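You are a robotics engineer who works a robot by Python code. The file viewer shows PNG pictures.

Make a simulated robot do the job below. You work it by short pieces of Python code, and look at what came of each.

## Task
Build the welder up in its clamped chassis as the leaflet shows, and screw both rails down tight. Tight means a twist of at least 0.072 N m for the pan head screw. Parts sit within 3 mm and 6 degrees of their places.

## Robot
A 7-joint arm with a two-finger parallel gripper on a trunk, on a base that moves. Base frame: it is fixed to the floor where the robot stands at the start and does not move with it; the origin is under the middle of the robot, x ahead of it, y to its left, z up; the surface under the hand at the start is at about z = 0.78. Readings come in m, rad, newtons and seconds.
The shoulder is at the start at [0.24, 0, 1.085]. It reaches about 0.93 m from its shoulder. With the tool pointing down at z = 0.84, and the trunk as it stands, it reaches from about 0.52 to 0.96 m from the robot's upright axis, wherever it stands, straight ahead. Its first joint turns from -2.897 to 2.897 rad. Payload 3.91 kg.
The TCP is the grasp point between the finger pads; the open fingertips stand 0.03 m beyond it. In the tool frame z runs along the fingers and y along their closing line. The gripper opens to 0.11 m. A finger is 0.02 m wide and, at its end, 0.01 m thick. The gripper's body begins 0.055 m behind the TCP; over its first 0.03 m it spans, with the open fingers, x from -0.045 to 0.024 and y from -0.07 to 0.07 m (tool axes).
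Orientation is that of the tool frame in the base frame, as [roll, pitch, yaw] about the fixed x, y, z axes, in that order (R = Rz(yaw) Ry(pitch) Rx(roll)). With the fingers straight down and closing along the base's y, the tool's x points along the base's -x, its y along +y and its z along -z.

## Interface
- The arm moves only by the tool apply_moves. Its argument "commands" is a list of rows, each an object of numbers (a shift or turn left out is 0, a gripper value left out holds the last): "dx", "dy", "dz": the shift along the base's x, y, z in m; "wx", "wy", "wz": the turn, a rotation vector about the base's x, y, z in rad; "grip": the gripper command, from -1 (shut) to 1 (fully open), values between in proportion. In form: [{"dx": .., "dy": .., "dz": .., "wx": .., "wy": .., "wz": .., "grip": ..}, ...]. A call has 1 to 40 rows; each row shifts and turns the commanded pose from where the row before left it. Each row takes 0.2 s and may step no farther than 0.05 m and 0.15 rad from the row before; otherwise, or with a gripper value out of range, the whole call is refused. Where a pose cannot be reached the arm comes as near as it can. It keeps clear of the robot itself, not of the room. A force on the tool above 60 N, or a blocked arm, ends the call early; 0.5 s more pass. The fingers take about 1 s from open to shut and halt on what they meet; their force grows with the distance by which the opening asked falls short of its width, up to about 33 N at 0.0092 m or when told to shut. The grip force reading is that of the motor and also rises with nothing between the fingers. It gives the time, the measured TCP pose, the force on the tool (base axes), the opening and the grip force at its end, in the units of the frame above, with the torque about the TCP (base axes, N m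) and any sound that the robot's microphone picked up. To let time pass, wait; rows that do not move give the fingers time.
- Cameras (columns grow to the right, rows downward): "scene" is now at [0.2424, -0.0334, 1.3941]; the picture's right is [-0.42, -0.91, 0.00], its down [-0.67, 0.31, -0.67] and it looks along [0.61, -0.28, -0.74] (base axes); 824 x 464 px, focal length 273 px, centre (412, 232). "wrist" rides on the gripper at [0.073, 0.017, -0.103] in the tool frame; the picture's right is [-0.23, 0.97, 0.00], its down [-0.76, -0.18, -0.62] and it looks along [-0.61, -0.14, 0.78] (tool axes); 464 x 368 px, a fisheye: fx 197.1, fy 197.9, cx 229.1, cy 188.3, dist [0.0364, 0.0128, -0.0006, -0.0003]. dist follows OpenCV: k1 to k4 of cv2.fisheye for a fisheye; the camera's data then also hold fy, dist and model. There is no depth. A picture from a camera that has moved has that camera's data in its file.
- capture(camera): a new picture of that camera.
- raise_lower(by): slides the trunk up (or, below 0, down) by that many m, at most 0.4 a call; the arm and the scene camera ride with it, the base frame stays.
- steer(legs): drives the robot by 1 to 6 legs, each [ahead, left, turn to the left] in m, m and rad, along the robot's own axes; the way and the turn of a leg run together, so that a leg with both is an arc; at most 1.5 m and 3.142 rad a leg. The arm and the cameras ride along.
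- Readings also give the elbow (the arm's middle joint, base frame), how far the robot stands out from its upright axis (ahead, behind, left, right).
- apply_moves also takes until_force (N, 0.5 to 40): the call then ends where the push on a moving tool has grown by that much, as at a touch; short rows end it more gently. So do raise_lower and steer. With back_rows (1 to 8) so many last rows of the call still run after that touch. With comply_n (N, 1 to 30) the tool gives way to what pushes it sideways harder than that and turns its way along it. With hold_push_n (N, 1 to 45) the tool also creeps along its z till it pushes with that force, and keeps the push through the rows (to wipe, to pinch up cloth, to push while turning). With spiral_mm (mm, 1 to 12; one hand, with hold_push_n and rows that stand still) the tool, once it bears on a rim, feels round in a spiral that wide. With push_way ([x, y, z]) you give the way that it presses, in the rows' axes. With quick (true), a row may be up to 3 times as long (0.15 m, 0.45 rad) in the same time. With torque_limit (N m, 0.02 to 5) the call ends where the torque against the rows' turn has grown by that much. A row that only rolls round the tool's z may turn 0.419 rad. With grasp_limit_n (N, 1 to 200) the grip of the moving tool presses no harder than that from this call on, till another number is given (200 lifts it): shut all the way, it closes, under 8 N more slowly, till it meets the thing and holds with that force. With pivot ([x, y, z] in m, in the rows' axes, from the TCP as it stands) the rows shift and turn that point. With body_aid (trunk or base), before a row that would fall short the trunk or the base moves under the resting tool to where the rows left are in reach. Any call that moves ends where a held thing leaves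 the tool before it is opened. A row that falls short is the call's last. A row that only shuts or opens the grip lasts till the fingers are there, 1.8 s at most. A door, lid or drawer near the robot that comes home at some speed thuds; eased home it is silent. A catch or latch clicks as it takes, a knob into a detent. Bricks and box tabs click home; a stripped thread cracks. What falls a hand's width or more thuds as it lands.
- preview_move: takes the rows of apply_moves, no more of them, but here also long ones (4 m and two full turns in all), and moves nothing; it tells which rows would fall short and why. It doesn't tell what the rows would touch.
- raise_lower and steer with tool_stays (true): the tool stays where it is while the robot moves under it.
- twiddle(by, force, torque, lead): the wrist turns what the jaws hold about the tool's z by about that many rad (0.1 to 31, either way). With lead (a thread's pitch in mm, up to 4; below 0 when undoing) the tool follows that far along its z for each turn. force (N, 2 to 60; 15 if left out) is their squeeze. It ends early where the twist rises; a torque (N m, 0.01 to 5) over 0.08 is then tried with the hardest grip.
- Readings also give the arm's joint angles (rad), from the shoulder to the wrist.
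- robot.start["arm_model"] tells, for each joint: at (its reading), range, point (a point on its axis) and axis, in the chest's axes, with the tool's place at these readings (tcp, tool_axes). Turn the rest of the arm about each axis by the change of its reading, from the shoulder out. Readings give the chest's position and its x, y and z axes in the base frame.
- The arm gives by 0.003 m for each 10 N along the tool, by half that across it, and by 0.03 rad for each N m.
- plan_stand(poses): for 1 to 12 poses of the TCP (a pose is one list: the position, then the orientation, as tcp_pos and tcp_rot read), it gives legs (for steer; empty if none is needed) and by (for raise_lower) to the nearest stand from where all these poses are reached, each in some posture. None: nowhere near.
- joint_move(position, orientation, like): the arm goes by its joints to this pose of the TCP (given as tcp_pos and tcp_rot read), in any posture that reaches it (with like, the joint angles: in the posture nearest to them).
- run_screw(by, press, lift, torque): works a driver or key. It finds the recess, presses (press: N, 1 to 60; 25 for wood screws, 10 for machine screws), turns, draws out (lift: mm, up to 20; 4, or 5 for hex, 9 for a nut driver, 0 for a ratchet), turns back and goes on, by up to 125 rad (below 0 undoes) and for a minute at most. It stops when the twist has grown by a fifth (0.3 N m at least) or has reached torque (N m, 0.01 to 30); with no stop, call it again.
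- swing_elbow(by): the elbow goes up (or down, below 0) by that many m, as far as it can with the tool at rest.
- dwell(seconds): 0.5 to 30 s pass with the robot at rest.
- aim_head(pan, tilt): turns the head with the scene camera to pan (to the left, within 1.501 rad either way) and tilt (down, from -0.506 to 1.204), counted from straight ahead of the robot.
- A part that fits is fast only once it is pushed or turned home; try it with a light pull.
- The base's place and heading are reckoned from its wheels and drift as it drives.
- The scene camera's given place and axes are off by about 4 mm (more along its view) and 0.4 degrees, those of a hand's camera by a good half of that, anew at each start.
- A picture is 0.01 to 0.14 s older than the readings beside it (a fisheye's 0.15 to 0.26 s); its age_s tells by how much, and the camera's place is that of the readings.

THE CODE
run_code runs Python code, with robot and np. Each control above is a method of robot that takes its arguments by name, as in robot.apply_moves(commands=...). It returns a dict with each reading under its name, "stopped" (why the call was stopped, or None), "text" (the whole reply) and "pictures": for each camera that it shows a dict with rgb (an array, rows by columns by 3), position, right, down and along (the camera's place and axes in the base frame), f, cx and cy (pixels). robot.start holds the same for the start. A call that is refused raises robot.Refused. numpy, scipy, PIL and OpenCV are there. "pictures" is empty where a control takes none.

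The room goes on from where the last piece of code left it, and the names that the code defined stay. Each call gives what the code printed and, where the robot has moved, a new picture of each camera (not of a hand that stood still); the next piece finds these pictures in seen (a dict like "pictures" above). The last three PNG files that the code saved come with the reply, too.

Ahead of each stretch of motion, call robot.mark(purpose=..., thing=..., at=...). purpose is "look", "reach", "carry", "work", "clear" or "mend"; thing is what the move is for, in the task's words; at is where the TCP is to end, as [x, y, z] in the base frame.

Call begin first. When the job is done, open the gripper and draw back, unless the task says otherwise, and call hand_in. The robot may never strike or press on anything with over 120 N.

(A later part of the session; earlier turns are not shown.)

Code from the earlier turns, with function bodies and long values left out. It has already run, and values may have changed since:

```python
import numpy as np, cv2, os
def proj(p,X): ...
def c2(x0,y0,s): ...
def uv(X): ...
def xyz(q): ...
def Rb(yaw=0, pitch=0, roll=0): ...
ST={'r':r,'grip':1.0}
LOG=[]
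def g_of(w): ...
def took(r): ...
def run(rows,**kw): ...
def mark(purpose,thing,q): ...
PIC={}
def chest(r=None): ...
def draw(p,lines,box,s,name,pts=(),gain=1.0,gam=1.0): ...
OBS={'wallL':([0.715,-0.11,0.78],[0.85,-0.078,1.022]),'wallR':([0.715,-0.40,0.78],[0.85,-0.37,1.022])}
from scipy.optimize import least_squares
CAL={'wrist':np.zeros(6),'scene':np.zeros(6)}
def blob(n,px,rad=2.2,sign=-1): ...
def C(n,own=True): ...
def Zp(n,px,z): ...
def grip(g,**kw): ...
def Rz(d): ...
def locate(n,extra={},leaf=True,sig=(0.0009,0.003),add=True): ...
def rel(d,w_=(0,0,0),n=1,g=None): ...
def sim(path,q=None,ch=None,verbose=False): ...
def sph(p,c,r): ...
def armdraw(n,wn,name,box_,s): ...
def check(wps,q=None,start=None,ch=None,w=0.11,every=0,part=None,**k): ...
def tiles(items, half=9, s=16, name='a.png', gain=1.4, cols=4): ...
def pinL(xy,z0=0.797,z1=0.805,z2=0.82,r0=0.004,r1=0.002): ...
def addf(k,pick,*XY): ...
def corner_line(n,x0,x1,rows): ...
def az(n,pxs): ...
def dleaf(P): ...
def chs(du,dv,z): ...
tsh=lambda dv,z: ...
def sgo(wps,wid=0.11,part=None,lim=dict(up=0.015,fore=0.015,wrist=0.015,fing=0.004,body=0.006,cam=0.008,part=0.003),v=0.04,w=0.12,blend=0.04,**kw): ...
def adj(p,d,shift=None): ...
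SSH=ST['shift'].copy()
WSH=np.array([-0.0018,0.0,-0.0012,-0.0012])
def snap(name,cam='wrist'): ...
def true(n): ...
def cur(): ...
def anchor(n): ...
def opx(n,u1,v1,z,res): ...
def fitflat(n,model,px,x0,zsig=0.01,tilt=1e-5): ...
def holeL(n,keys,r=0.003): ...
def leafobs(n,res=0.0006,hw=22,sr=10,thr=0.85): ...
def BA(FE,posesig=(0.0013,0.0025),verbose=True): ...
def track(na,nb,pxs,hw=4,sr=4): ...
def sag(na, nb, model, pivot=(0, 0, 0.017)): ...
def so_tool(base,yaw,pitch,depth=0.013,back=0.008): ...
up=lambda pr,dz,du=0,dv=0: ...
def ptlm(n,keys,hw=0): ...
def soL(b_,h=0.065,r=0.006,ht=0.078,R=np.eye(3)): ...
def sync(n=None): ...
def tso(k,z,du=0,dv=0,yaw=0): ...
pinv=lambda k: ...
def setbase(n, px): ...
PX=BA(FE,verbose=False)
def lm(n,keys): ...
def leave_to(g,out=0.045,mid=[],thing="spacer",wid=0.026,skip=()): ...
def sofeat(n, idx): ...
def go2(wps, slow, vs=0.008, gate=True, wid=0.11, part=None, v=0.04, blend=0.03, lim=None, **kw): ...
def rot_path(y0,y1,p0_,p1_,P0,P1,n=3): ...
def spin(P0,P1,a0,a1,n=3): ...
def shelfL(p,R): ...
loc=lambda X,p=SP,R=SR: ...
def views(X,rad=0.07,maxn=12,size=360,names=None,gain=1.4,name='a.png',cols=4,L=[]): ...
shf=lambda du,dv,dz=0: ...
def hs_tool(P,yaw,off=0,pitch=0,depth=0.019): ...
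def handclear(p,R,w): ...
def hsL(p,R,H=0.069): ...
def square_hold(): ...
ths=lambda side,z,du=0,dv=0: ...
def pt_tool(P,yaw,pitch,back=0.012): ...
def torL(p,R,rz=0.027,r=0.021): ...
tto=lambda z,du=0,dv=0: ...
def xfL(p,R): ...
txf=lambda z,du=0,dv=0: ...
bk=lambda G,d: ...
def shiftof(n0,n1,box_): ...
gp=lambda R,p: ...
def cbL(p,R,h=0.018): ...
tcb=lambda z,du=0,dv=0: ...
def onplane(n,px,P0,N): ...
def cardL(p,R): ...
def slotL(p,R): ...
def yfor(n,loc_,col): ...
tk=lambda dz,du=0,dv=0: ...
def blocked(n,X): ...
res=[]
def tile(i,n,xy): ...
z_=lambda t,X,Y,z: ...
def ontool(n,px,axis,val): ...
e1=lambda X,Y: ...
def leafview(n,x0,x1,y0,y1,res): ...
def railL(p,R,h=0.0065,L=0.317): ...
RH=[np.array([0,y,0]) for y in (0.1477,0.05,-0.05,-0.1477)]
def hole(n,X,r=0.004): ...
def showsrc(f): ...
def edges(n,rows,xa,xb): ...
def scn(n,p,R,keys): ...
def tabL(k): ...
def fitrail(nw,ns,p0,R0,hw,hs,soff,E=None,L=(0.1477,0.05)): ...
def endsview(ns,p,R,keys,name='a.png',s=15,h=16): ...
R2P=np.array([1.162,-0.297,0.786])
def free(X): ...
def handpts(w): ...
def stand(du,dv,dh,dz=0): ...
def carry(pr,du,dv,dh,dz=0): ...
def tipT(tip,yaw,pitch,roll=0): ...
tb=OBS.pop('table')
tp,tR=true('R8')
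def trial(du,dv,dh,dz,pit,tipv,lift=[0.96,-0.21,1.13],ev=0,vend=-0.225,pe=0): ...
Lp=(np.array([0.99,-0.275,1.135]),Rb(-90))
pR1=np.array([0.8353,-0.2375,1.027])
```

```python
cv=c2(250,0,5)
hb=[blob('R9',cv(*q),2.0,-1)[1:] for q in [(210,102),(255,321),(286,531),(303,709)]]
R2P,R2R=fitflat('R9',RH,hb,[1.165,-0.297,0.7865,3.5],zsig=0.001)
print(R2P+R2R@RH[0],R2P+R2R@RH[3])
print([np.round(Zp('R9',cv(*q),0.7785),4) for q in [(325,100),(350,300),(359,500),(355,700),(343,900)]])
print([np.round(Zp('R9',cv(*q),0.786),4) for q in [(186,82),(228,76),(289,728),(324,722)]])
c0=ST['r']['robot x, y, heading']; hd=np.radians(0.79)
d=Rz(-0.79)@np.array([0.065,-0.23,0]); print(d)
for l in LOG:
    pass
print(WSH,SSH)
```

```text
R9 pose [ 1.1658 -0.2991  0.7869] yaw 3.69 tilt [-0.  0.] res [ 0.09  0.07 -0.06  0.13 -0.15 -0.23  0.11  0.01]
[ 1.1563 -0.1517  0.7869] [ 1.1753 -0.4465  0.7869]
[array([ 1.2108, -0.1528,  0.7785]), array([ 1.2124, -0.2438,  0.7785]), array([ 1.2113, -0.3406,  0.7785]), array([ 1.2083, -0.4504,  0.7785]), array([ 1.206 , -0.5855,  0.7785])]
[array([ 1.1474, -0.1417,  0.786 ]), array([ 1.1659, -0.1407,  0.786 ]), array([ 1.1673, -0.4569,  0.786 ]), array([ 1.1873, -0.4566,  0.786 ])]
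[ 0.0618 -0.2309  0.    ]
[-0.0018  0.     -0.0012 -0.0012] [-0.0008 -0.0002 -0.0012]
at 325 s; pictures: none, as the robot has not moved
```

```python
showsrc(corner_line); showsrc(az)
def cline(n,zs,u=1.215,v=-0.80,half=9):
    p=C(n); g=cv2.cvtColor(PIC[n]['rgb'],cv2.COLOR_RGB2GRAY).astype(np.float32); c0=uv(p['position']); out=[]
    d=np.array([u,v])-c0[:2]; dist_=np.linalg.norm(d); a0=np.arctan2(d[1],d[0])
    prof=[]
    A=np.radians(np.linspace(-3,3,121))
    for z in zs:
        P=np.c_[c0[0]+dist_*np.cos(a0+A),c0[1]+dist_*np.sin(a0+A),np.full(len(A),z)]
        m=proj(p,xyz(P)).astype(np.float32)
        H,W=g.shape
        if m[:,0].min()<2 or m[:,0].max()>W-3 or m[:,1].min()<2 or m[:,1].max()>H-3: continue
        if ((xyz(P)-p['position'])@p['along']).min()<-0.1: continue
        I=cv2.remap(g,m[:,0][None],m[:,1][None],cv2.INTER_CUBIC)[0]
        if I.min()<50 or I.std()>30: continue
        prof.append(I)
    if len(prof)<3: return None
    I=np.mean(prof,0); return c0,a0,A,I,len(prof)
import matplotlib
res={}
for n in ['S0','S1','S5','S10','R9s','R9','R4','R2','R1','R8','R6','T1','T2','C1','C2','C4','E1','B2','B3','B1']:
    if n not in PIC: continue
    o=cline(n,np.arange(0.85,1.6,0.02))
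    if o is None: continue
    c0,a0,A,I,k=o; i=np.argmin(I); print(n,np.round(c0,3),'bearing %.2f'%np.degrees(a0),'min at %.2f deg'%np.degrees(A[i]),k,np.round(I[::10]).astype(int))
    res[n]=(c0,a0+A[i])
```

```text
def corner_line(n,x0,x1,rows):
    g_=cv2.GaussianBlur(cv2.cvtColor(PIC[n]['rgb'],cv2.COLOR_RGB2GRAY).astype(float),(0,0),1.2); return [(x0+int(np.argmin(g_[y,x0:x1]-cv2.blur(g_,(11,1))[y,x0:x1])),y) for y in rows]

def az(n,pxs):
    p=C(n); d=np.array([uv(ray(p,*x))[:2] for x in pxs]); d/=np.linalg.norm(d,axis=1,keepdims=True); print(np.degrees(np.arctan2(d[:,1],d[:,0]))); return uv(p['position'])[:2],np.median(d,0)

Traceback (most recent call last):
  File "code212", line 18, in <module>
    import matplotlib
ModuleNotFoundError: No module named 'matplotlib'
at 325 s; pictures: none, as the robot has not moved
```

```python
res={}
for n in list(PIC):
    try: o=cline(n,np.arange(0.85,1.6,0.02))
    except Exception as e: continue
    if o is None: continue
    c0,a0,A,I,k=o
    Is=cv2.GaussianBlur(I[None].astype(np.float32),(0,0),3)[0]; hp=Is-cv2.GaussianBlur(I[None].astype(np.float32),(0,0),25)[0]; i=np.argmin(hp)
    if hp[i]<-5 and 10<i<110:
        print(n,np.round(c0,3),'bearing %.1f'%np.degrees(a0),'min at %.2f deg'%np.degrees(A[i]),'depth %.0f'%hp[i],k); res[n]=(c0,a0+A[i])
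Am=np.array([[-np.sin(a),np.cos(a)] for c,a in res.values()]); bm=np.array([-np.sin(a)*c[0]+np.cos(a)*c[1] for c,a in res.values()])
s=least_squares(lambda x:Am@x-bm,[1.2,-0.8],loss='soft_l1',f_scale=0.002); print(s.x,np.round(s.fun*1000))
```

```text
S0 [ 0.246 -0.006  1.391] bearing -39.3 min at -0.50 deg depth -27 9
W0 [ 0.479 -0.001  1.249] bearing -47.4 min at -0.50 deg depth -15 20
S1 [ 0.403 -0.202  1.391] bearing -36.3 min at -0.20 deg depth -17 15
W1 [ 0.635 -0.224  1.249] bearing -44.8 min at -0.15 deg depth -6 18
L1 [ 0.79  -0.29   1.081] bearing -50.2 min at -0.25 deg depth -15 23
S2 [ 0.403 -0.203  1.392] bearing -36.3 min at -0.15 deg depth -27 21
L2 [ 0.835 -0.174  1.02 ] bearing -58.8 min at -0.25 deg depth -17 32
S3 [ 0.402 -0.202  1.392] bearing -36.3 min at -0.10 deg depth -26 8
F3 [ 0.806 -0.087  1.139] bearing -60.1 min at -0.10 deg depth -36 3
S4 [ 0.403 -0.203  1.391] bearing -36.3 min at -0.15 deg depth -27 21
F6 [ 0.812 -0.125  1.128] bearing -59.1 min at -0.20 deg depth -12 14
F7 [ 0.811 -0.125  1.207] bearing -59.1 min at -0.15 deg depth -9 18
B1 [ 0.814 -0.384  1.209] bearing -46.1 min at 0.05 deg depth -25 14
S5 [ 0.405 -0.462  1.469] bearing -22.7 min at 0.05 deg depth -22 22
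B2 [ 1.074 -0.569  0.999] bearing -58.7 min at 0.25 deg depth -13 7
B4 [ 0.95  -0.425  1.242] bearing -54.8 min at 0.20 deg depth -19 19
S6 [ 0.405 -0.462  1.469] bearing -22.7 min at 0.10 deg depth -26 18
B5 [ 0.948 -0.174  1.243] bearing -66.9 min at -0.10 deg depth -6 21
S7 [ 0.403 -0.212  1.469] bearing -35.9 min at -0.10 deg depth -23 16
B6 [ 0.74  -0.18   0.988] bearing -52.6 min at -0.15 deg depth -28 4
B8 [ 0.796 -0.151  1.106] bearing -57.2 min at -0.30 deg depth -27 12
B9 [ 0.796 -0.151  1.106] bearing -57.1 min at -0.25 deg depth -29 12
K1 [1.013 0.198 1.024] bearing -78.5 min at -0.40 deg depth -6 10
K2 [1.006 0.197 0.934] bearing -78.2 min at -0.40 deg depth -16 6
K2b [1.006 0.197 0.934] bearing -78.2 min at -0.40 deg depth -17 6
K3 [ 0.803 -0.158  0.998] bearing -57.3 min at -0.20 deg depth -23 7
K4 [ 0.803 -0.156  0.97 ] bearing -57.4 min at -0.30 deg depth -9 5
K5 [ 0.802 -0.145  1.1  ] bearing -57.7 min at -0.20 deg depth -27 12
D1 [0.837 0.173 0.954] bearing -68.8 min at -0.35 deg depth -6 33
D2 [0.834 0.168 0.911] bearing -68.5 min at -0.20 deg depth -6 32
D3 [ 0.847 -0.225  0.967] bearing -57.4 min at -0.20 deg depth -18 23
D4 [ 0.847 -0.229  0.955] bearing -57.2 min at -0.25 deg depth -17 22
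D5 [ 0.846 -0.225  0.942] bearing -57.3 min at -0.25 deg depth -13 22
D6 [ 0.846 -0.226  0.942] bearing -57.3 min at -0.30 deg depth -15 22
D7 [0.837 0.21  0.953] bearing -69.5 min at -0.30 deg depth -6 34
D8 [0.834 0.209 0.915] bearing -69.3 min at -0.10 deg depth -5 34
D9 [ 0.75  -0.226  0.963] bearing -51.0 min at -0.10 deg depth -24 19
D10 [ 0.752 -0.225  0.944] bearing -51.1 min at -0.10 deg depth -27 18
E1 [ 0.948 -0.528  0.978] bearing -45.6 min at 0.20 deg depth -21 5
E2 [ 0.951 -0.529  0.927] bearing -45.8 min at -0.10 deg depth -22 3
E3 [ 0.951 -0.529  0.927] bearing -45.7 min at 0.00 deg depth -26 3
E4 [ 0.802 -0.173  1.059] bearing -56.6 min at -0.20 deg depth -28 10
E5 [ 0.802 -0.171  1.03 ] bearing -56.7 min at -0.15 deg depth -29 8
S8 [ 0.403 -0.212  1.469] bearing -35.9 min at -0.10 deg depth -27 25
E6 [ 0.802 -0.171  1.029] bearing -56.7 min at -0.15 deg depth -27 8
H4 [ 0.84  -0.193  1.106] bearing -58.3 min at -0.15 deg depth -13 8
H5 [ 0.839 -0.192  1.086] bearing -58.3 min at -0.20 deg depth -19 6
H6 [ 0.839 -0.193  1.086] bearing -58.2 min at -0.20 deg depth -19 6
S9 [ 0.403 -0.212  1.469] bearing -35.9 min at -0.10 deg depth -27 25
H7 [ 0.839 -0.193  1.086] bearing -58.2 min at -0.20 deg depth -18 6
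X2 [0.727 0.13  0.912] bearing -62.3 min at 1.30 deg depth -19 7
X3 [0.734 0.123 1.128] bearing -62.5 min at -0.05 deg depth -24 21
S10 [ 0.403 -0.212  1.47 ] bearing -35.9 min at -0.15 deg depth -27 25
X5 [0.746 0.211 0.852] bearing -65.1 min at -0.40 deg depth -8 21
X6 [0.746 0.211 0.852] bearing -65.1 min at -0.35 deg depth -7 23
X14 [ 0.802 -0.228  1.034] bearing -54.1 min at -0.20 deg depth -26 15
X15 [ 0.803 -0.229  1.015] bearing -54.2 min at -0.15 deg depth -27 13
C5 [ 0.802 -0.164  1.121] bearing -57.0 min at -0.20 deg depth -27 13
C6 [ 0.802 -0.164  1.097] bearing -57.0 min at -0.20 deg depth -25 12
C7 [ 0.801 -0.164  1.097] bearing -57.0 min at -0.20 deg depth -28 12
Q5 [ 0.8   -0.217  1.141] bearing -54.6 min at -0.20 deg depth -27 13
Q6 [ 0.799 -0.215  1.126] bearing -54.6 min at -0.20 deg depth -25 12
Q7 [ 0.798 -0.214  1.12 ] bearing -54.6 min at -0.20 deg depth -26 12
Q8 [ 0.799 -0.214  1.12 ] bearing -54.6 min at -0.20 deg depth -26 12
Q9 [ 0.799 -0.214  1.119] bearing -54.6 min at -0.15 deg depth -25 12
R5 [ 0.859 -0.165  1.178] bearing -60.7 min at -0.15 deg depth -7 17
R5s [ 0.403 -0.211  1.476] bearing -36.0 min at -0.10 deg depth -31 18
R6 [ 0.859 -0.165  1.178] bearing -60.7 min at -0.05 deg depth -6 17
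R6s [ 0.403 -0.211  1.476] bearing -36.0 min at -0.10 deg depth -31 18
R7 [ 0.856 -0.163  1.158] bearing -60.6 min at 0.00 deg depth -7 16
R7s [ 0.403 -0.212  1.476] bearing -35.9 min at -0.10 deg depth -30 20
R8 [ 0.857 -0.163  1.157] bearing -60.6 min at -0.05 deg depth -9 16
R8s [ 0.403 -0.212  1.476] bearing -35.9 min at -0.10 deg depth -29 20
R9s [ 0.403 -0.212  1.476] bearing -35.9 min at -0.15 deg depth -31 15
[ 1.2109 -0.7985] [  9.   7.   2.   0.   1.   1.   0.   1.  -1.   1.  -0.  -1.  -2.  -1.  -4.  -4.  -2.  -2.   1.  -0.   1.   1.   3.   3.   3.  -0.   1.   0.   3.   0.  -0.
   0.   0.   1.   2.  -1.  -1.  -1.  -3.  -1.  -2.  -0.  -1.   1.  -1.  -1.  -0.  -0.   1.  -0. -27.  -2.   1.   5.   4.  -0.  -1.  -0.  -0.  -0.  -0.  -0.
   0.   0.  -1.  -1.   1.  -2.   1.  -3.   1.  -2.   1.   1.]
at 325 s; pictures: none, as the robot has not moved
```

```python
mark("reach","rail",[1.153,-0.44,0.81])
print(ST['r']['robot x, y, heading'])
took(robot.steer(legs=[[0.062,-0.231,0.0]])); ST['cmd']=None
print(ST['r']['robot x, y, heading'],ST['r']['stands out'])
ST['stand']=4
snap('S11','scene'); sync('U1')
def scshift(n,extra={}):
    p=PIC[n]; ob=leafobs(n,thr=0.75); ob.update(extra); ks=list(ob); X=xyz(np.array([PX[k] for k in ks])); px=np.array([ob[k] for k in ks])
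    s0=np.array(p['shift'],float)
    fn=lambda d:(proj(adj(p,CAL['scene'],s0+d),X)-px).ravel()
    s=least_squares(fn,np.zeros(len(s0)),x_scale=1e-3,loss='soft_l1',f_scale=0.3); print(n,len(ks),'d',np.round(s.x*1000,1),'rms %.2f'%np.sqrt((s.fun**2).mean())); return s.x
d4=scshift('S11')
```

```text
[0.1357, -0.197, -0.107]
t 327.4 tcp [ 1.0556 -0.5053  1.1301] ypr [-89.83  -0.46  -0.38] F [-0.4 -0.6  1.2] T [0.03 0.   0.01] w 0.0641 ff 0.1 stop None
   q [0.833, 1.843, -1.484, 1.251, -1.328, 1.738, -1.108] elbow [ 0.7271 -0.6356  1.2689] trunk [-0.685, -0.002]
   >> stops so far: 1
[0.1726, -0.4355, -0.111] [0.888, 0.34, 0.34, 0.34]
S11 74 d [-1.6 -0.6 -0.6] rms 0.16
at 327 s; pictures: scene, wrist
```

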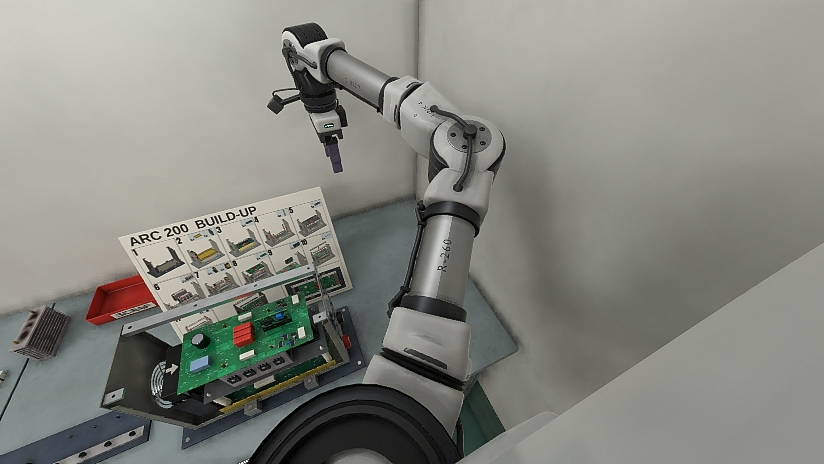

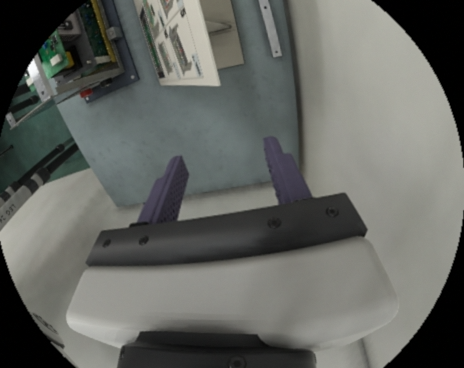

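```python
WSH3=WSH.copy(); SSH3=SSH.copy()
SSH=SSH+d4; WSH=WSH+np.r_[d4,0]; PIC['S11']['shift']=SSH.copy()
sync('U1')
try: locate('U1',add=False)
except Exception as e: print(e)
draw(C('U1'),railL(R2P,R2R)+[(np.array([[1.105,-0.2,0.7785],[1.105,-0.46,0.7785],[0.91,-0.46,0.7785]]),(0,0,255))],(190,0,320,100),9,'a.png',gain=1.3)
draw(C('U1'),[],(190,0,320,100),9,'b.png',gain=1.3)
```

```text
U1 leaf 4 rms 0.09 {}
   tool [ 1.0549 -0.5069  1.1305] [-89.86  -0.26  -0.12] corr mm [-3.  -1.9 -1.2] deg [-0.16 -0.11 -0.08]
at 327 s; pictures: a.png, b.png
```

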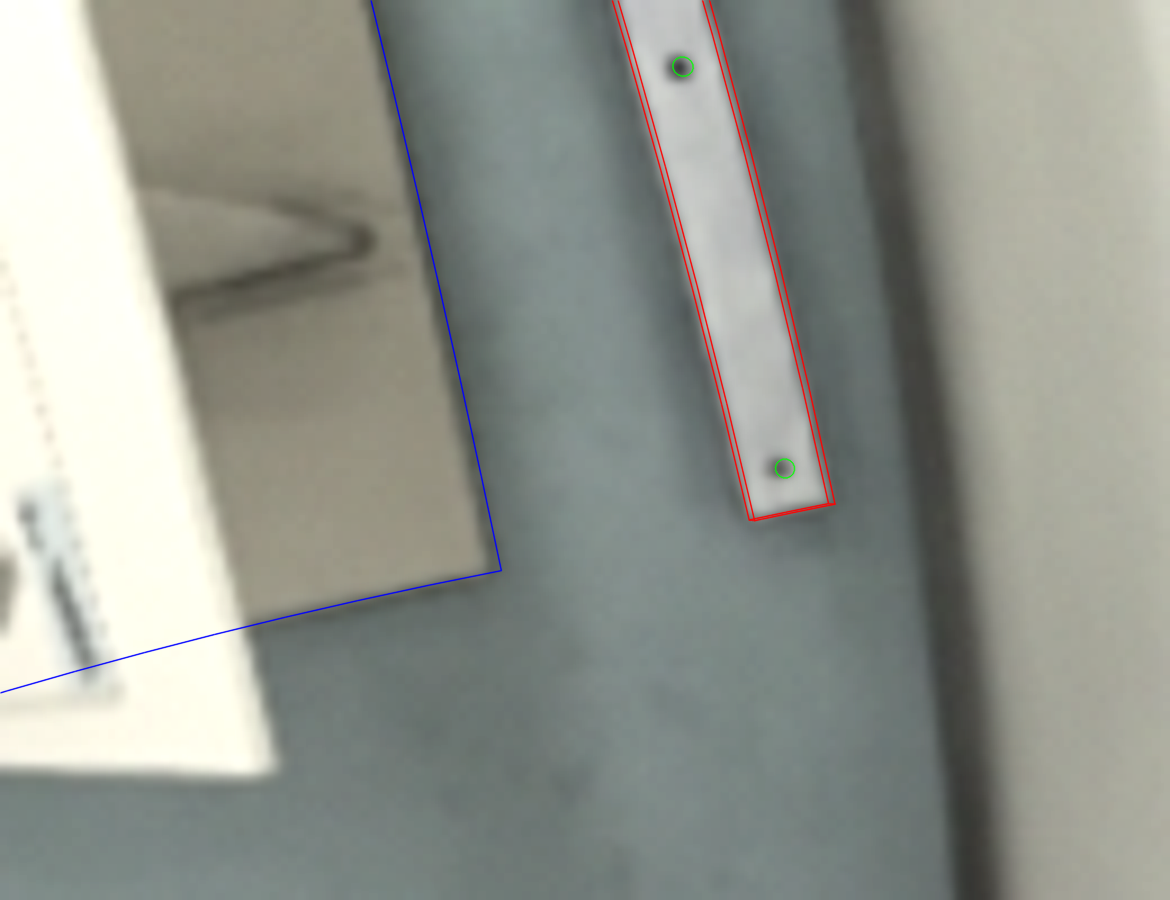

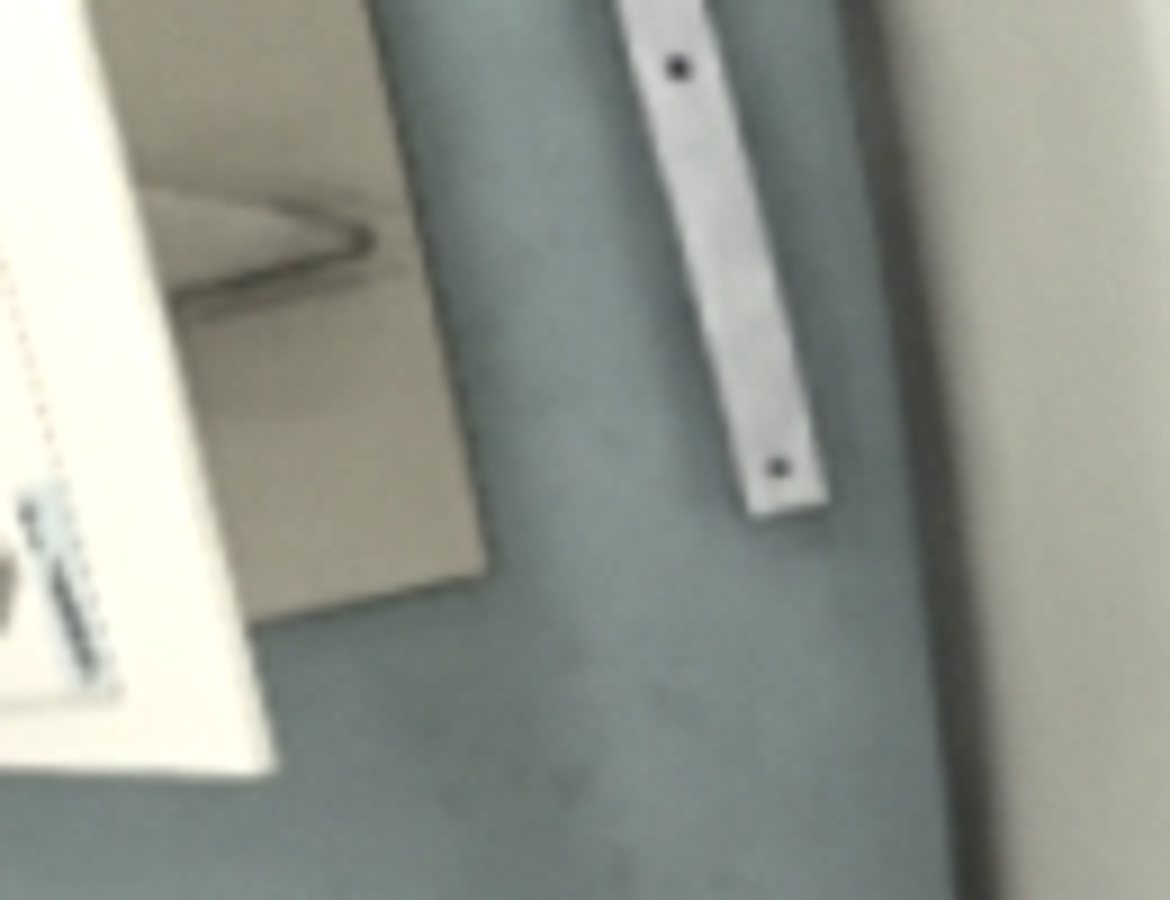

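```python
cv=c2(190,0,9)
ha=blob('U1',cv(679,67),2.2,-1)[1:]; hb_=blob('U1',cv(779,467),2.2,-1)[1:]
print(Zp('U1',ha,0.7869),Zp('U1',hb_,0.7869),Zp('U1',cv(488,572),0.781),Zp('U1',cv(372,240),0.781),[np.round(Zp('U1',cv(*q),0.7785),4) for q in [(860,150),(915,500),(952,850)]])
PX['r2a']=Zp('U1',ha,0.7869); PX['r2b']=Zp('U1',hb_,0.7869); PX['plateC']=Zp('U1',cv(488,572),0.781)
OBS['plate']=([0.905,-0.462,0.77],[1.103,-0.04,0.783]); OBS['back']=([1.2135,-1,0],[1.4,1,2.5])
tb=OBS.pop('table')
anchor('U1'); tp,tR=true('U1')
ch=chest(); ch=(ch[0]-[0,0,0.09],ch[1]); st=(tp-[0,0,0.09],tR)
G=tipT([1.1525,-0.432,0.7805],-90,-22); Hh=(bk(G,0.05)[0]+[-0.012,0,0],G[1])
W1=[(np.array([1.115,-0.55,1.0]),Rb(-90,-12),g_of(0.069)),(bk(G,0.12)[0]+[-0.015,0,0],G[1]),Hh]
q1,p1=check(W1+[G],start=st,ch=ch,w=0.069,every=1,v=0.035)
D=tipT([1.13,-0.655,0.7805],-90,0)
q2,p2=check([D],q=q1,start=p1,ch=ch,w=0.02,every=2)
```

```text
[ 1.168  -0.3492  0.7869] [ 1.1739 -0.4461  0.7869] [ 1.1016 -0.4595  0.781 ] [ 1.0923 -0.3758  0.781 ] [array([ 1.2081, -0.3723,  0.7785]), array([ 1.2081, -0.4584,  0.7785]), array([ 1.2072, -0.549 ,  0.7785])]
0 [ 1.0642 -0.5136  1.0342] [ 0.83  1.83 -1.49  1.22 -1.32  1.72 -1.14] el [ 0.728 -0.637  1.174] err 0.0000 {}
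1 [ 1.0828 -0.5269  1.0217] [ 0.8   1.79 -1.5   1.1  -1.31  1.7  -1.22] el [ 0.737 -0.631  1.162] err 0.0000 {}
2 [ 1.1037 -0.5386  1.005 ] [ 0.75  1.75 -1.51  0.95 -1.28  1.69 -1.32] el [ 0.75  -0.62   1.146] err 0.0001 {}
3 [ 1.1182 -0.5352  0.9843] [ 0.71  1.71 -1.51  0.85 -1.27  1.67 -1.38] el [ 0.761 -0.609  1.131] err 0.0000 {'body': 0.038}
4 [ 1.1268 -0.5177  0.96  ] [ 0.68  1.66 -1.5   0.83 -1.25  1.63 -1.38] el [ 0.768 -0.602  1.115] err 0.0000 {'fing': 0.035, 'body': 0.03}
5 [ 1.1338 -0.4975  0.9331] [ 0.66  1.61 -1.5   0.81 -1.24  1.59 -1.38] el [ 0.774 -0.595  1.097] err 0.0000 {'fore': 0.04, 'wrist': 0.035, 'fing': 0.028, 'body': 0.023, 'cam': 0.038}
6 [ 1.138  -0.4817  0.906 ] [ 0.64  1.57 -1.5   0.81 -1.24  1.55 -1.38] el [ 0.778 -0.589  1.081] err 0.0000 {'fore': 0.036, 'wrist': 0.031, 'fing': 0.024, 'body': 0.019, 'cam': 0.034}
7 [ 1.1399 -0.4691  0.8761] [ 0.62  1.53 -1.52  0.81 -1.26  1.5  -1.38] el [ 0.78  -0.584  1.066] err 0.0000 {'fore': 0.034, 'wrist': 0.029, 'fing': 0.022, 'body': 0.017, 'cam': 0.032}
8 [ 1.1439 -0.457   0.8462] [ 0.59  1.49 -1.54  0.79 -1.28  1.46 -1.39] el [ 0.785 -0.574  1.051] err 0.0000 {'fore': 0.03, 'wrist': 0.025, 'fing': 0.018, 'body': 0.013, 'cam': 0.028}
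9 [ 1.1495 -0.448   0.8238] [ 0.55  1.46 -1.55  0.73 -1.28  1.44 -1.41] el [ 0.79  -0.56   1.041] err 0.0000 {'fore': 0.024, 'wrist': 0.019, 'fing': 0.009, 'body': 0.007, 'cam': 0.022}
10 [ 1.1525 -0.4432  0.8121] [ 0.53  1.45 -1.55  0.69 -1.29  1.43 -1.43] el [ 0.794 -0.552  1.035] err 0.0000 {'fore': 0.021, 'wrist': 0.016, 'fing': 0.005, 'body': 0.004, 'cam': 0.019}
rows 11 min {'up': 0.086, 'fore': 0.021, 'wrist': 0.016, 'fing': 0.005, 'body': 0.004, 'cam': 0.019} maxerr 0.0001 qend [ 0.53  1.45 -1.55  0.69 -1.29  1.43 -1.43] el [ 0.794 -0.552  1.035]
0 [ 1.1508 -0.4589  0.8119] [ 0.54  1.45 -1.56  0.69 -1.3   1.43 -1.44] el [ 0.792 -0.557  1.037] err 0.0000 {'fore': 0.023, 'wrist': 0.018, 'fing': 0.028, 'body': 0.005, 'cam': 0.02}
2 [ 1.1433 -0.5295  0.8114] [ 0.6   1.48 -1.62  0.68 -1.36  1.45 -1.5 ] el [ 0.783 -0.576  1.046] err 0.0000 {'fore': 0.03, 'wrist': 0.025, 'fing': 0.038, 'body': 0.011, 'cam': 0.026}
4 [ 1.135  -0.6079  0.8108] [ 0.64  1.51 -1.68  0.61 -1.43  1.46 -1.59] el [ 0.777 -0.588  1.053] err 0.0000 {'fore': 0.039, 'wrist': 0.034, 'body': 0.019, 'cam': 0.034}
6 [ 1.13   -0.655   0.8105] [ 0.64  1.52 -1.71  0.54 -1.48  1.45 -1.66] el [ 0.776 -0.59   1.055] err 0.0000 {'wrist': 0.039, 'body': 0.026}
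rows 7 min {'up': 0.09, 'fore': 0.023, 'wrist': 0.018, 'fing': 0.026, 'body': 0.005, 'cam': 0.02} maxerr 0.0000 qend [ 0.64  1.52 -1.71  0.54 -1.48  1.45 -1.66] el [ 0.776 -0.59   1.055]
at 327 s; pictures: none, as the robot has not moved
```

```python
took(robot.raise_lower(by=-0.09)); ST['cmd']=st
print(chest()[0])
sgo(W1,wid=0.069,v=0.033)
sync('U2')
ex={'r2a':hole('U2',PX['r2a'],0.005),'r2b':hole('U2',PX['r2b'],0.005)}
print(ex,{k:proj(C('U2'),xyz(PX[k])) for k in ex})
draw(C('U2'),railL(R2P,R2R)+[(np.array([[1.1016,-0.2,0.781],[1.1016,-0.4595,0.781],[0.91,-0.46,0.781]]),(0,0,255)),(np.array([[1.21,-0.2,0.7785],[1.2075,-0.55,0.7785]]),(0,0,255))],(100,0,400,230),4,'a.png',gain=1.3)
```

```text
t 329.1 tcp [ 1.0537 -0.5069  1.0405] ypr [-89.86  -0.34  -0.32] F [ 0.2  0.3 -0.6] T [-0.04 -0.02 -0.02] w 0.0641 ff 0.0 stop None
   q [0.831, 1.843, -1.484, 1.251, -1.328, 1.738, -1.108] elbow [ 0.7275 -0.6368  1.1813] trunk [-0.595, 0.088]
   >> stops so far: 1
[ 0.3643 -0.4086  1.0786]
rows 10 min {'up': 0.101, 'fore': 0.033, 'wrist': 0.028, 'fing': 0.021, 'body': 0.016, 'cam': 0.031} maxerr 0.0001 qend [ 0.61  1.51 -1.53  0.81 -1.27  1.48 -1.38] el [ 0.781 -0.58   1.057]
t 332.1 tcp [ 1.141  -0.4618  0.8616] ypr [-90.09 -21.83   0.03] F [ 1.2 -1.   0.4] T [ 0.   -0.01  0.  ] w 0.0693 ff 0.1 stop None
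   q [0.597, 1.496, -1.491, 0.787, -1.304, 1.499, -1.382] elbow [ 0.7852 -0.5743  1.0543] trunk [-0.595, 0.088]
   >> joints allow a turn about the tool's z of: [4.538, -1.571]
   >> stops so far: 1
   reading - aim mm [0.5 0.1 3.2] deg [-0.17 -0.03 -0.11]
{'r2a': (np.float64(231.217251757867), np.float64(47.12897472422709)), 'r2b': (np.float64(257.79388562803695), np.float64(137.62901500363353))} {'r2a': array([233.5905,  48.9989]), 'r2b': array([259.5456, 139.6019])}
at 332 s; pictures: scene, wrist, a.png
```

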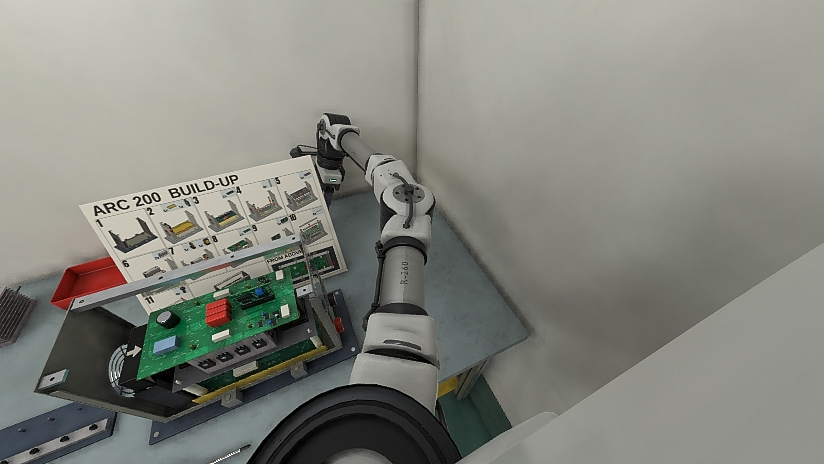

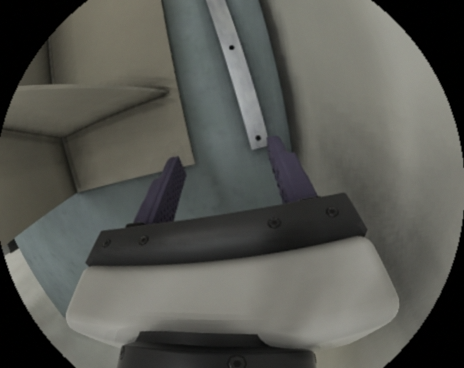

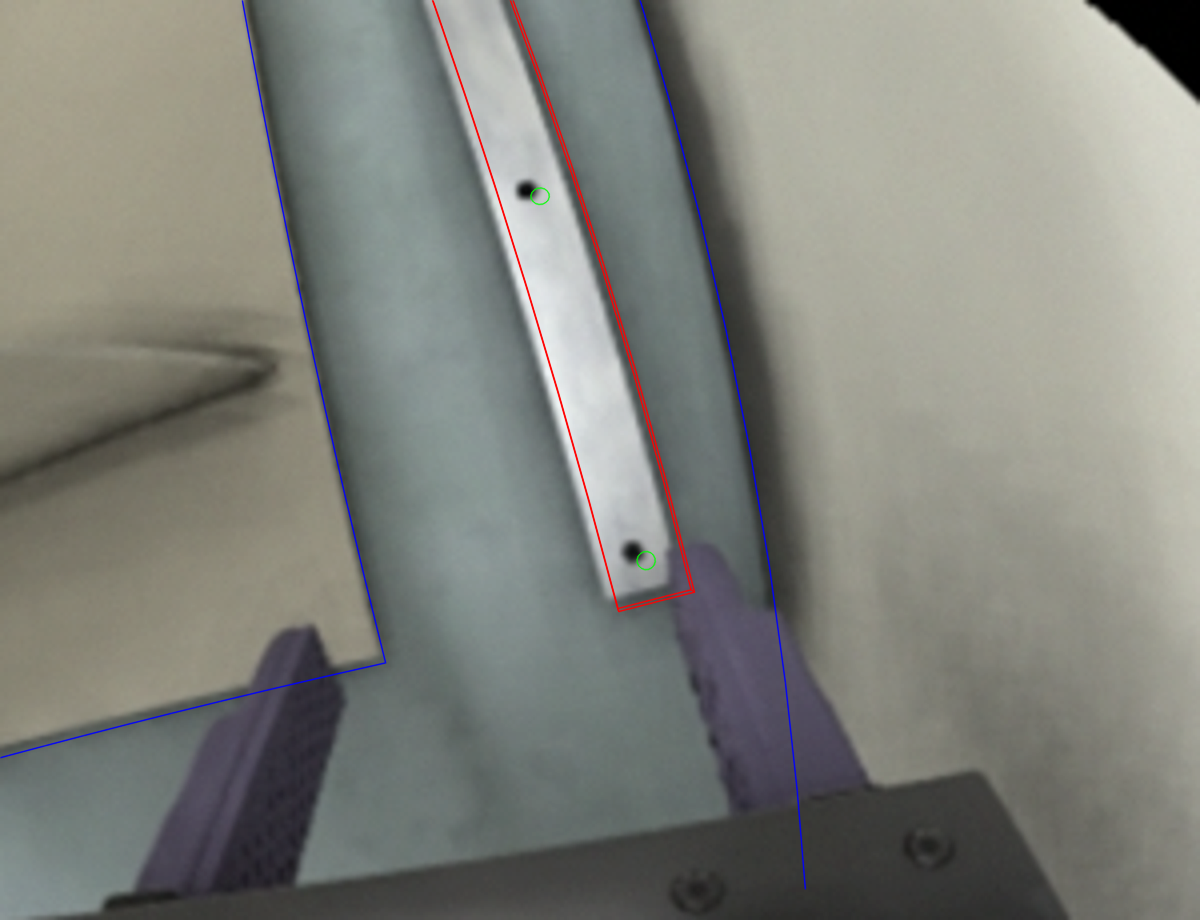

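```python
cv=c2(100,0,4)
draw(C('U2'),[],(180,150,210,180),20,'a.png',gain=1.5)
ex['plateC']=cv(384,657)
locate('U2',ex,leaf=False,add=False,sig=(0.002,0.003))
print([np.round(Zp('U2',cv(*q),0.7785),4) for q in [(660,70),(715,300),(760,560)]])
print([np.round(Zp('U2',cv(*q),0.7869),4) for q in [(604,598),(668,582),(640,430),(560,180)]])
```

```text
U2 leaf 0 rms 0.00 {'r2a': [0.25, 0.09], 'r2b': [0.03, -0.01], 'plateC': [-1.18, -0.04]}
   tool [ 1.1419 -0.4641  0.8601] [-90.27 -21.76   0.04] corr mm [-2.5 -3.3 -1.4] deg [-0.09 -0.01 -0.29] ('true-aim mm', array([ 1.4, -2.1,  1.7]), array([-0.24, -0.04, -0.29]))
[array([ 1.2106, -0.317 ,  0.7785]), array([ 1.209 , -0.3852,  0.7785]), array([ 1.2072, -0.4546,  0.7785])]
[array([ 1.1643, -0.456 ,  0.7869]), array([ 1.1811, -0.4551,  0.7869]), array([ 1.1817, -0.4163,  0.7869]), array([ 1.1765, -0.3481,  0.7869])]
at 332 s; pictures: a.png
```

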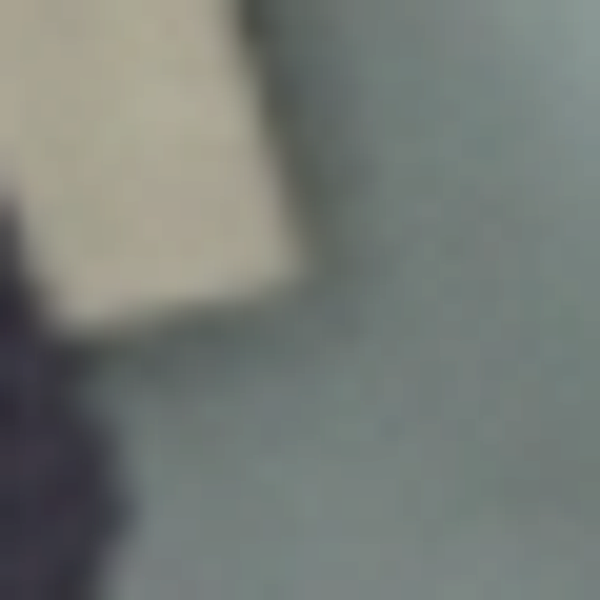

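```python
anchor('U2')
G=tipT([1.1518,-0.432,0.7805],-90,-22)
mark("reach","rail",G[0])
r=go2([bk(G,0.022)],[G],vs=0.005,gate=False,wid=0.069,v=0.006,until_force=4)
sync('U3')
ex={'r2a':hole('U3',PX['r2a'],0.005),'r2b':hole('U3',PX['r2b'],0.005)}
locate('U3',ex,leaf=False,add=False,sig=(0.002,0.003))
tp,tR=true('U3'); print('corners',[np.round(tp+tR@[x,y,0.03],4) for x in(-0.01,0.01) for y in (-0.0447,0.0347)])
draw(C('U3'),railL(R2P,R2R),(100,0,400,230),4,'a.png',gain=1.3)
```

```text
rows 11 min {'up': 0.085, 'fore': 0.022, 'wrist': 0.017, 'fing': 0.004, 'body': 0.005, 'cam': 0.02} maxerr 0.0001 qend [ 0.53  1.43 -1.51  0.7  -1.32  1.44 -1.43] el [ 0.793 -0.551  1.031]
t 335.1 tcp [ 1.1498 -0.4409  0.8141] ypr [-89.52 -22.35   0.21] F [ 0.3 -0.4 -0.8] T [ 0.03 -0.01  0.03] w 0.0693 ff 0.1 stop None
   q [0.52, 1.433, -1.506, 0.689, -1.321, 1.442, -1.435] elbow [ 0.7904 -0.549   1.0327] trunk [-0.595, 0.088]
   >> joints allow a turn about the tool's z of: [4.538, -1.571]
   >> stops so far: 1
   reading - aim mm [-2.   2.3  2. ]
U3 leaf 0 rms 0.00 {'r2a': [0.08, -0.04], 'r2b': [-0.07, 0.04]}
   tool [ 1.1517 -0.4422  0.8139] [-89.69 -22.31   0.19] corr mm [-3.  -1.  -0.3] deg [ 0.01 -0.01 -0.19] ('true-aim mm', array([-0.1,  1.1,  1.8]), array([ 0.31, -0.17,  0.24]))
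corners [array([ 1.1071, -0.4402,  0.7822]), array([ 1.1865, -0.4399,  0.7824]), array([ 1.107 , -0.4217,  0.7898]), array([ 1.1864, -0.4214,  0.79  ])]
at 335 s; pictures: scene, wrist, a.png
```

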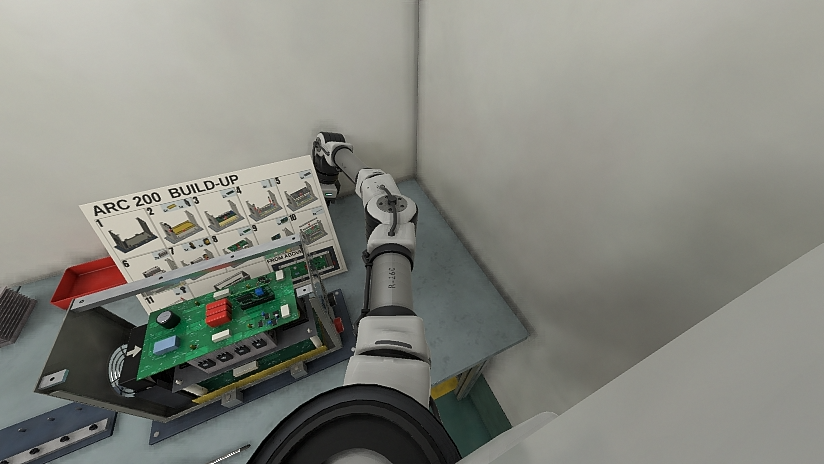

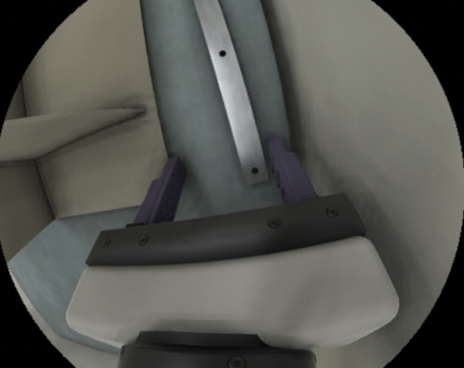

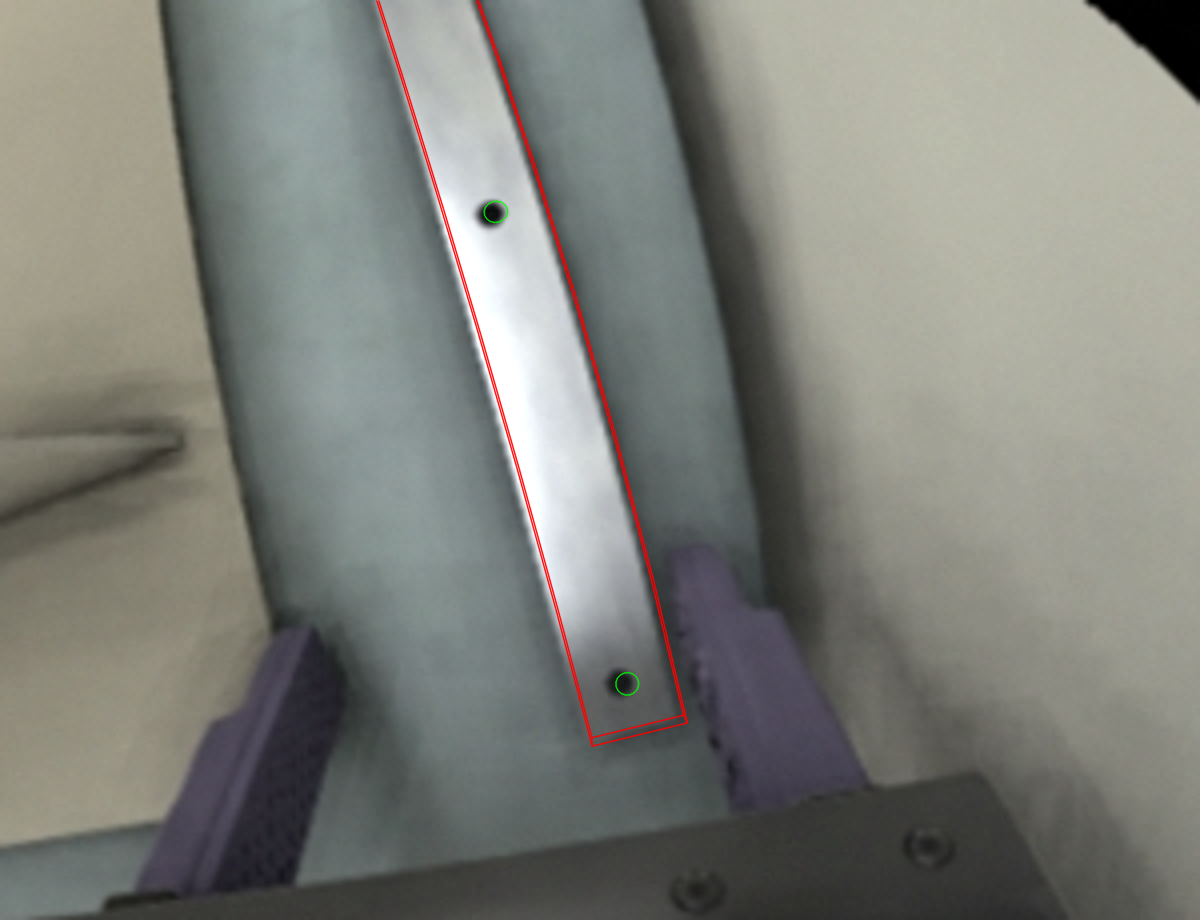

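```python
r=run(rel([0,0,-0.002])+[dict(grip=-1.0)],grasp_limit_n=10)
ST['cmd']=(tp+[0,0,-0.002],tR)
sync('U4')
draw(C('U4'),[],(100,0,400,230),4,'a.png',gain=1.3)
```

```text
t 339.2 tcp [ 1.1495 -0.4406  0.8123] ypr [-89.75 -22.46  -0.03] F [-0.4 -0.6 -0.7] T [ 0.02 -0.01  0.  ] w 0.0186 ff 9.2 stop None
   q [0.518, 1.431, -1.506, 0.686, -1.319, 1.443, -1.435] elbow [ 0.7968 -0.5468  1.031 ] trunk [-0.595, 0.088]
   >> joints allow a turn about the tool's z of: [4.538, -1.571]
   >> stops so far: 1
at 339 s; pictures: scene, wrist, a.png
```

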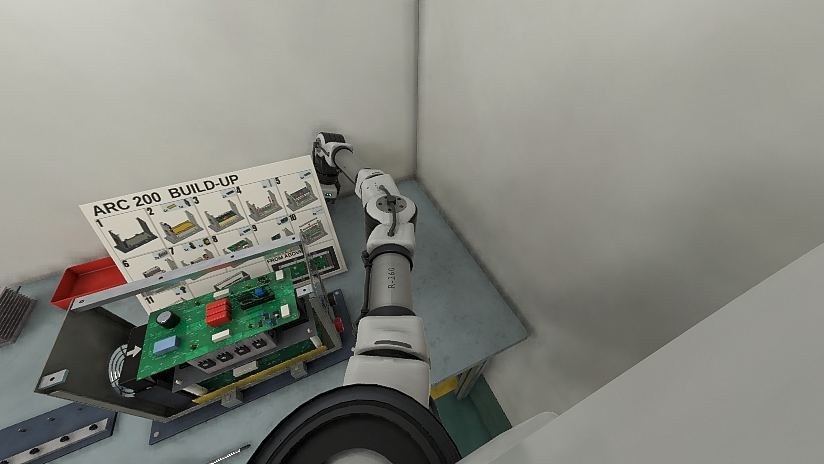

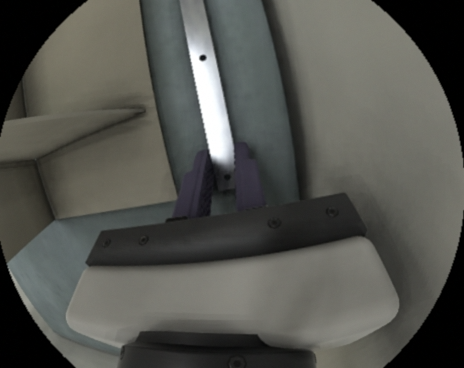

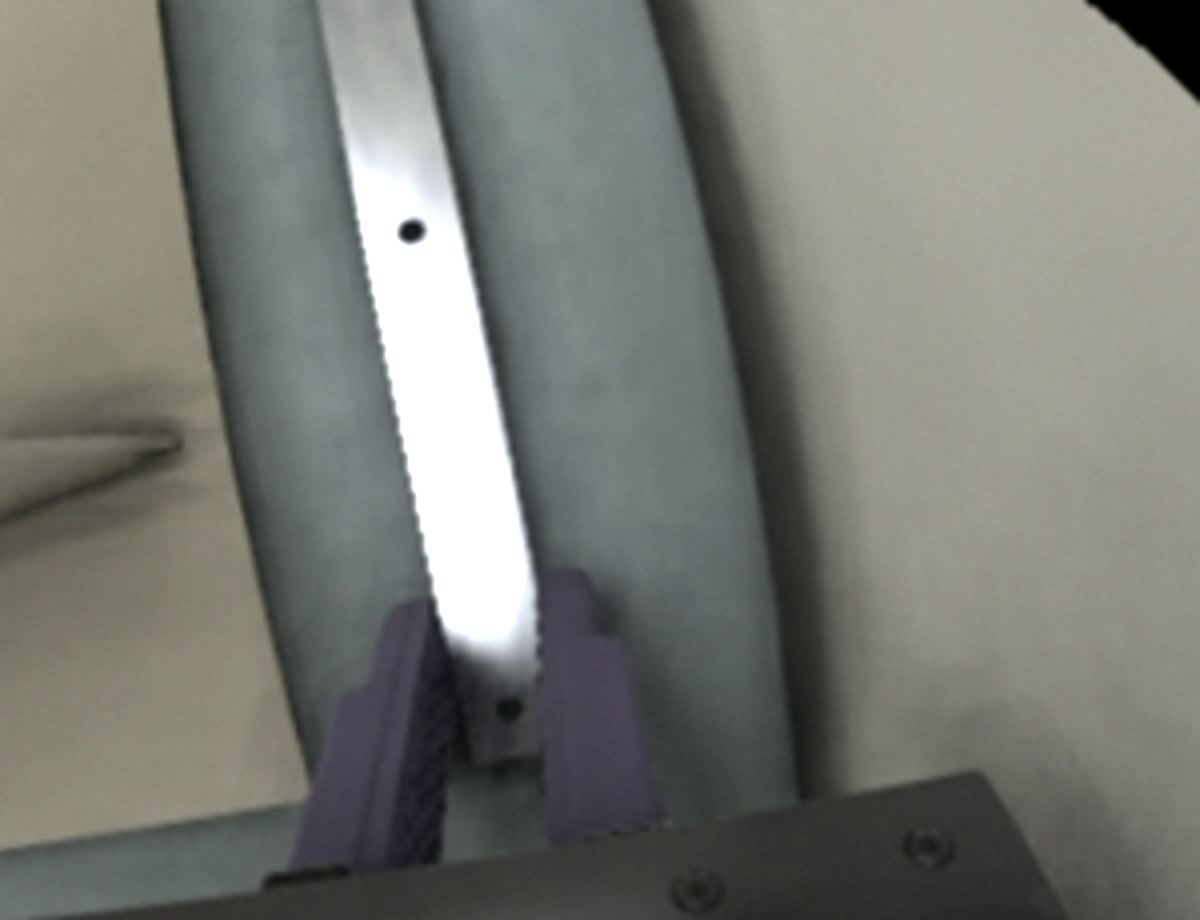

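```python
ha=blob('U4',(202.5,57.3),4,-1)[1:]; hb_=blob('U4',(227,176.7),3.5,-1)[1:]
PIC['U4']['dpose']=PIC['U3']['dpose']
print(Zp('U4',ha,0.7869),Zp('U4',hb_,0.7869))
Wd=[tipT([1.1517-0.021*min(1,t*1.6),-0.4305-0.212*t,0.7806+0.0006*t],-89.8,-22.3*(1-t)) for t in (0.25,0.5,0.75,1.0)]
mark("work","rail",Wd[-1][0])
sgo(Wd,wid=0.02,v=0.025,lim=dict(up=0.015,fore=0.015,wrist=0.015,fing=0.004,body=0.004,cam=0.008,part=0.003))
sync('U5'); snap('S12','scene')
draw(C('U5'),[],(100,0,400,230),4,'a.png',gain=1.3)
```

```text
[ 1.1517 -0.3476  0.7869] [ 1.1504 -0.446   0.7869]
rows 10 min {'up': 0.088, 'fore': 0.024, 'wrist': 0.019, 'fing': 0.022, 'body': 0.005, 'cam': 0.021} maxerr 0.0000 qend [ 0.65  1.51 -1.67  0.59 -1.52  1.46 -1.62] el [ 0.775 -0.592  1.053]
t 341.6 tcp [ 1.1283 -0.6426  0.8132] ypr [-89.52  -0.    -0.21] F [-1.   0.9  3.4] T [0.08 0.02 0.  ] w 0.0186 ff 9.9 stop None
   q [0.635, 1.513, -1.674, 0.569, -1.515, 1.471, -1.632] elbow [ 0.777  -0.5861  1.0601] trunk [-0.595, 0.088]
   >> joints allow a turn about the tool's z of: [4.538, -1.396]
   >> stops so far: 1
   reading - aim mm [-2.4 -0.1  2. ] deg [-0.    0.21  0.28]
at 342 s; pictures: scene, wrist, a.png
```

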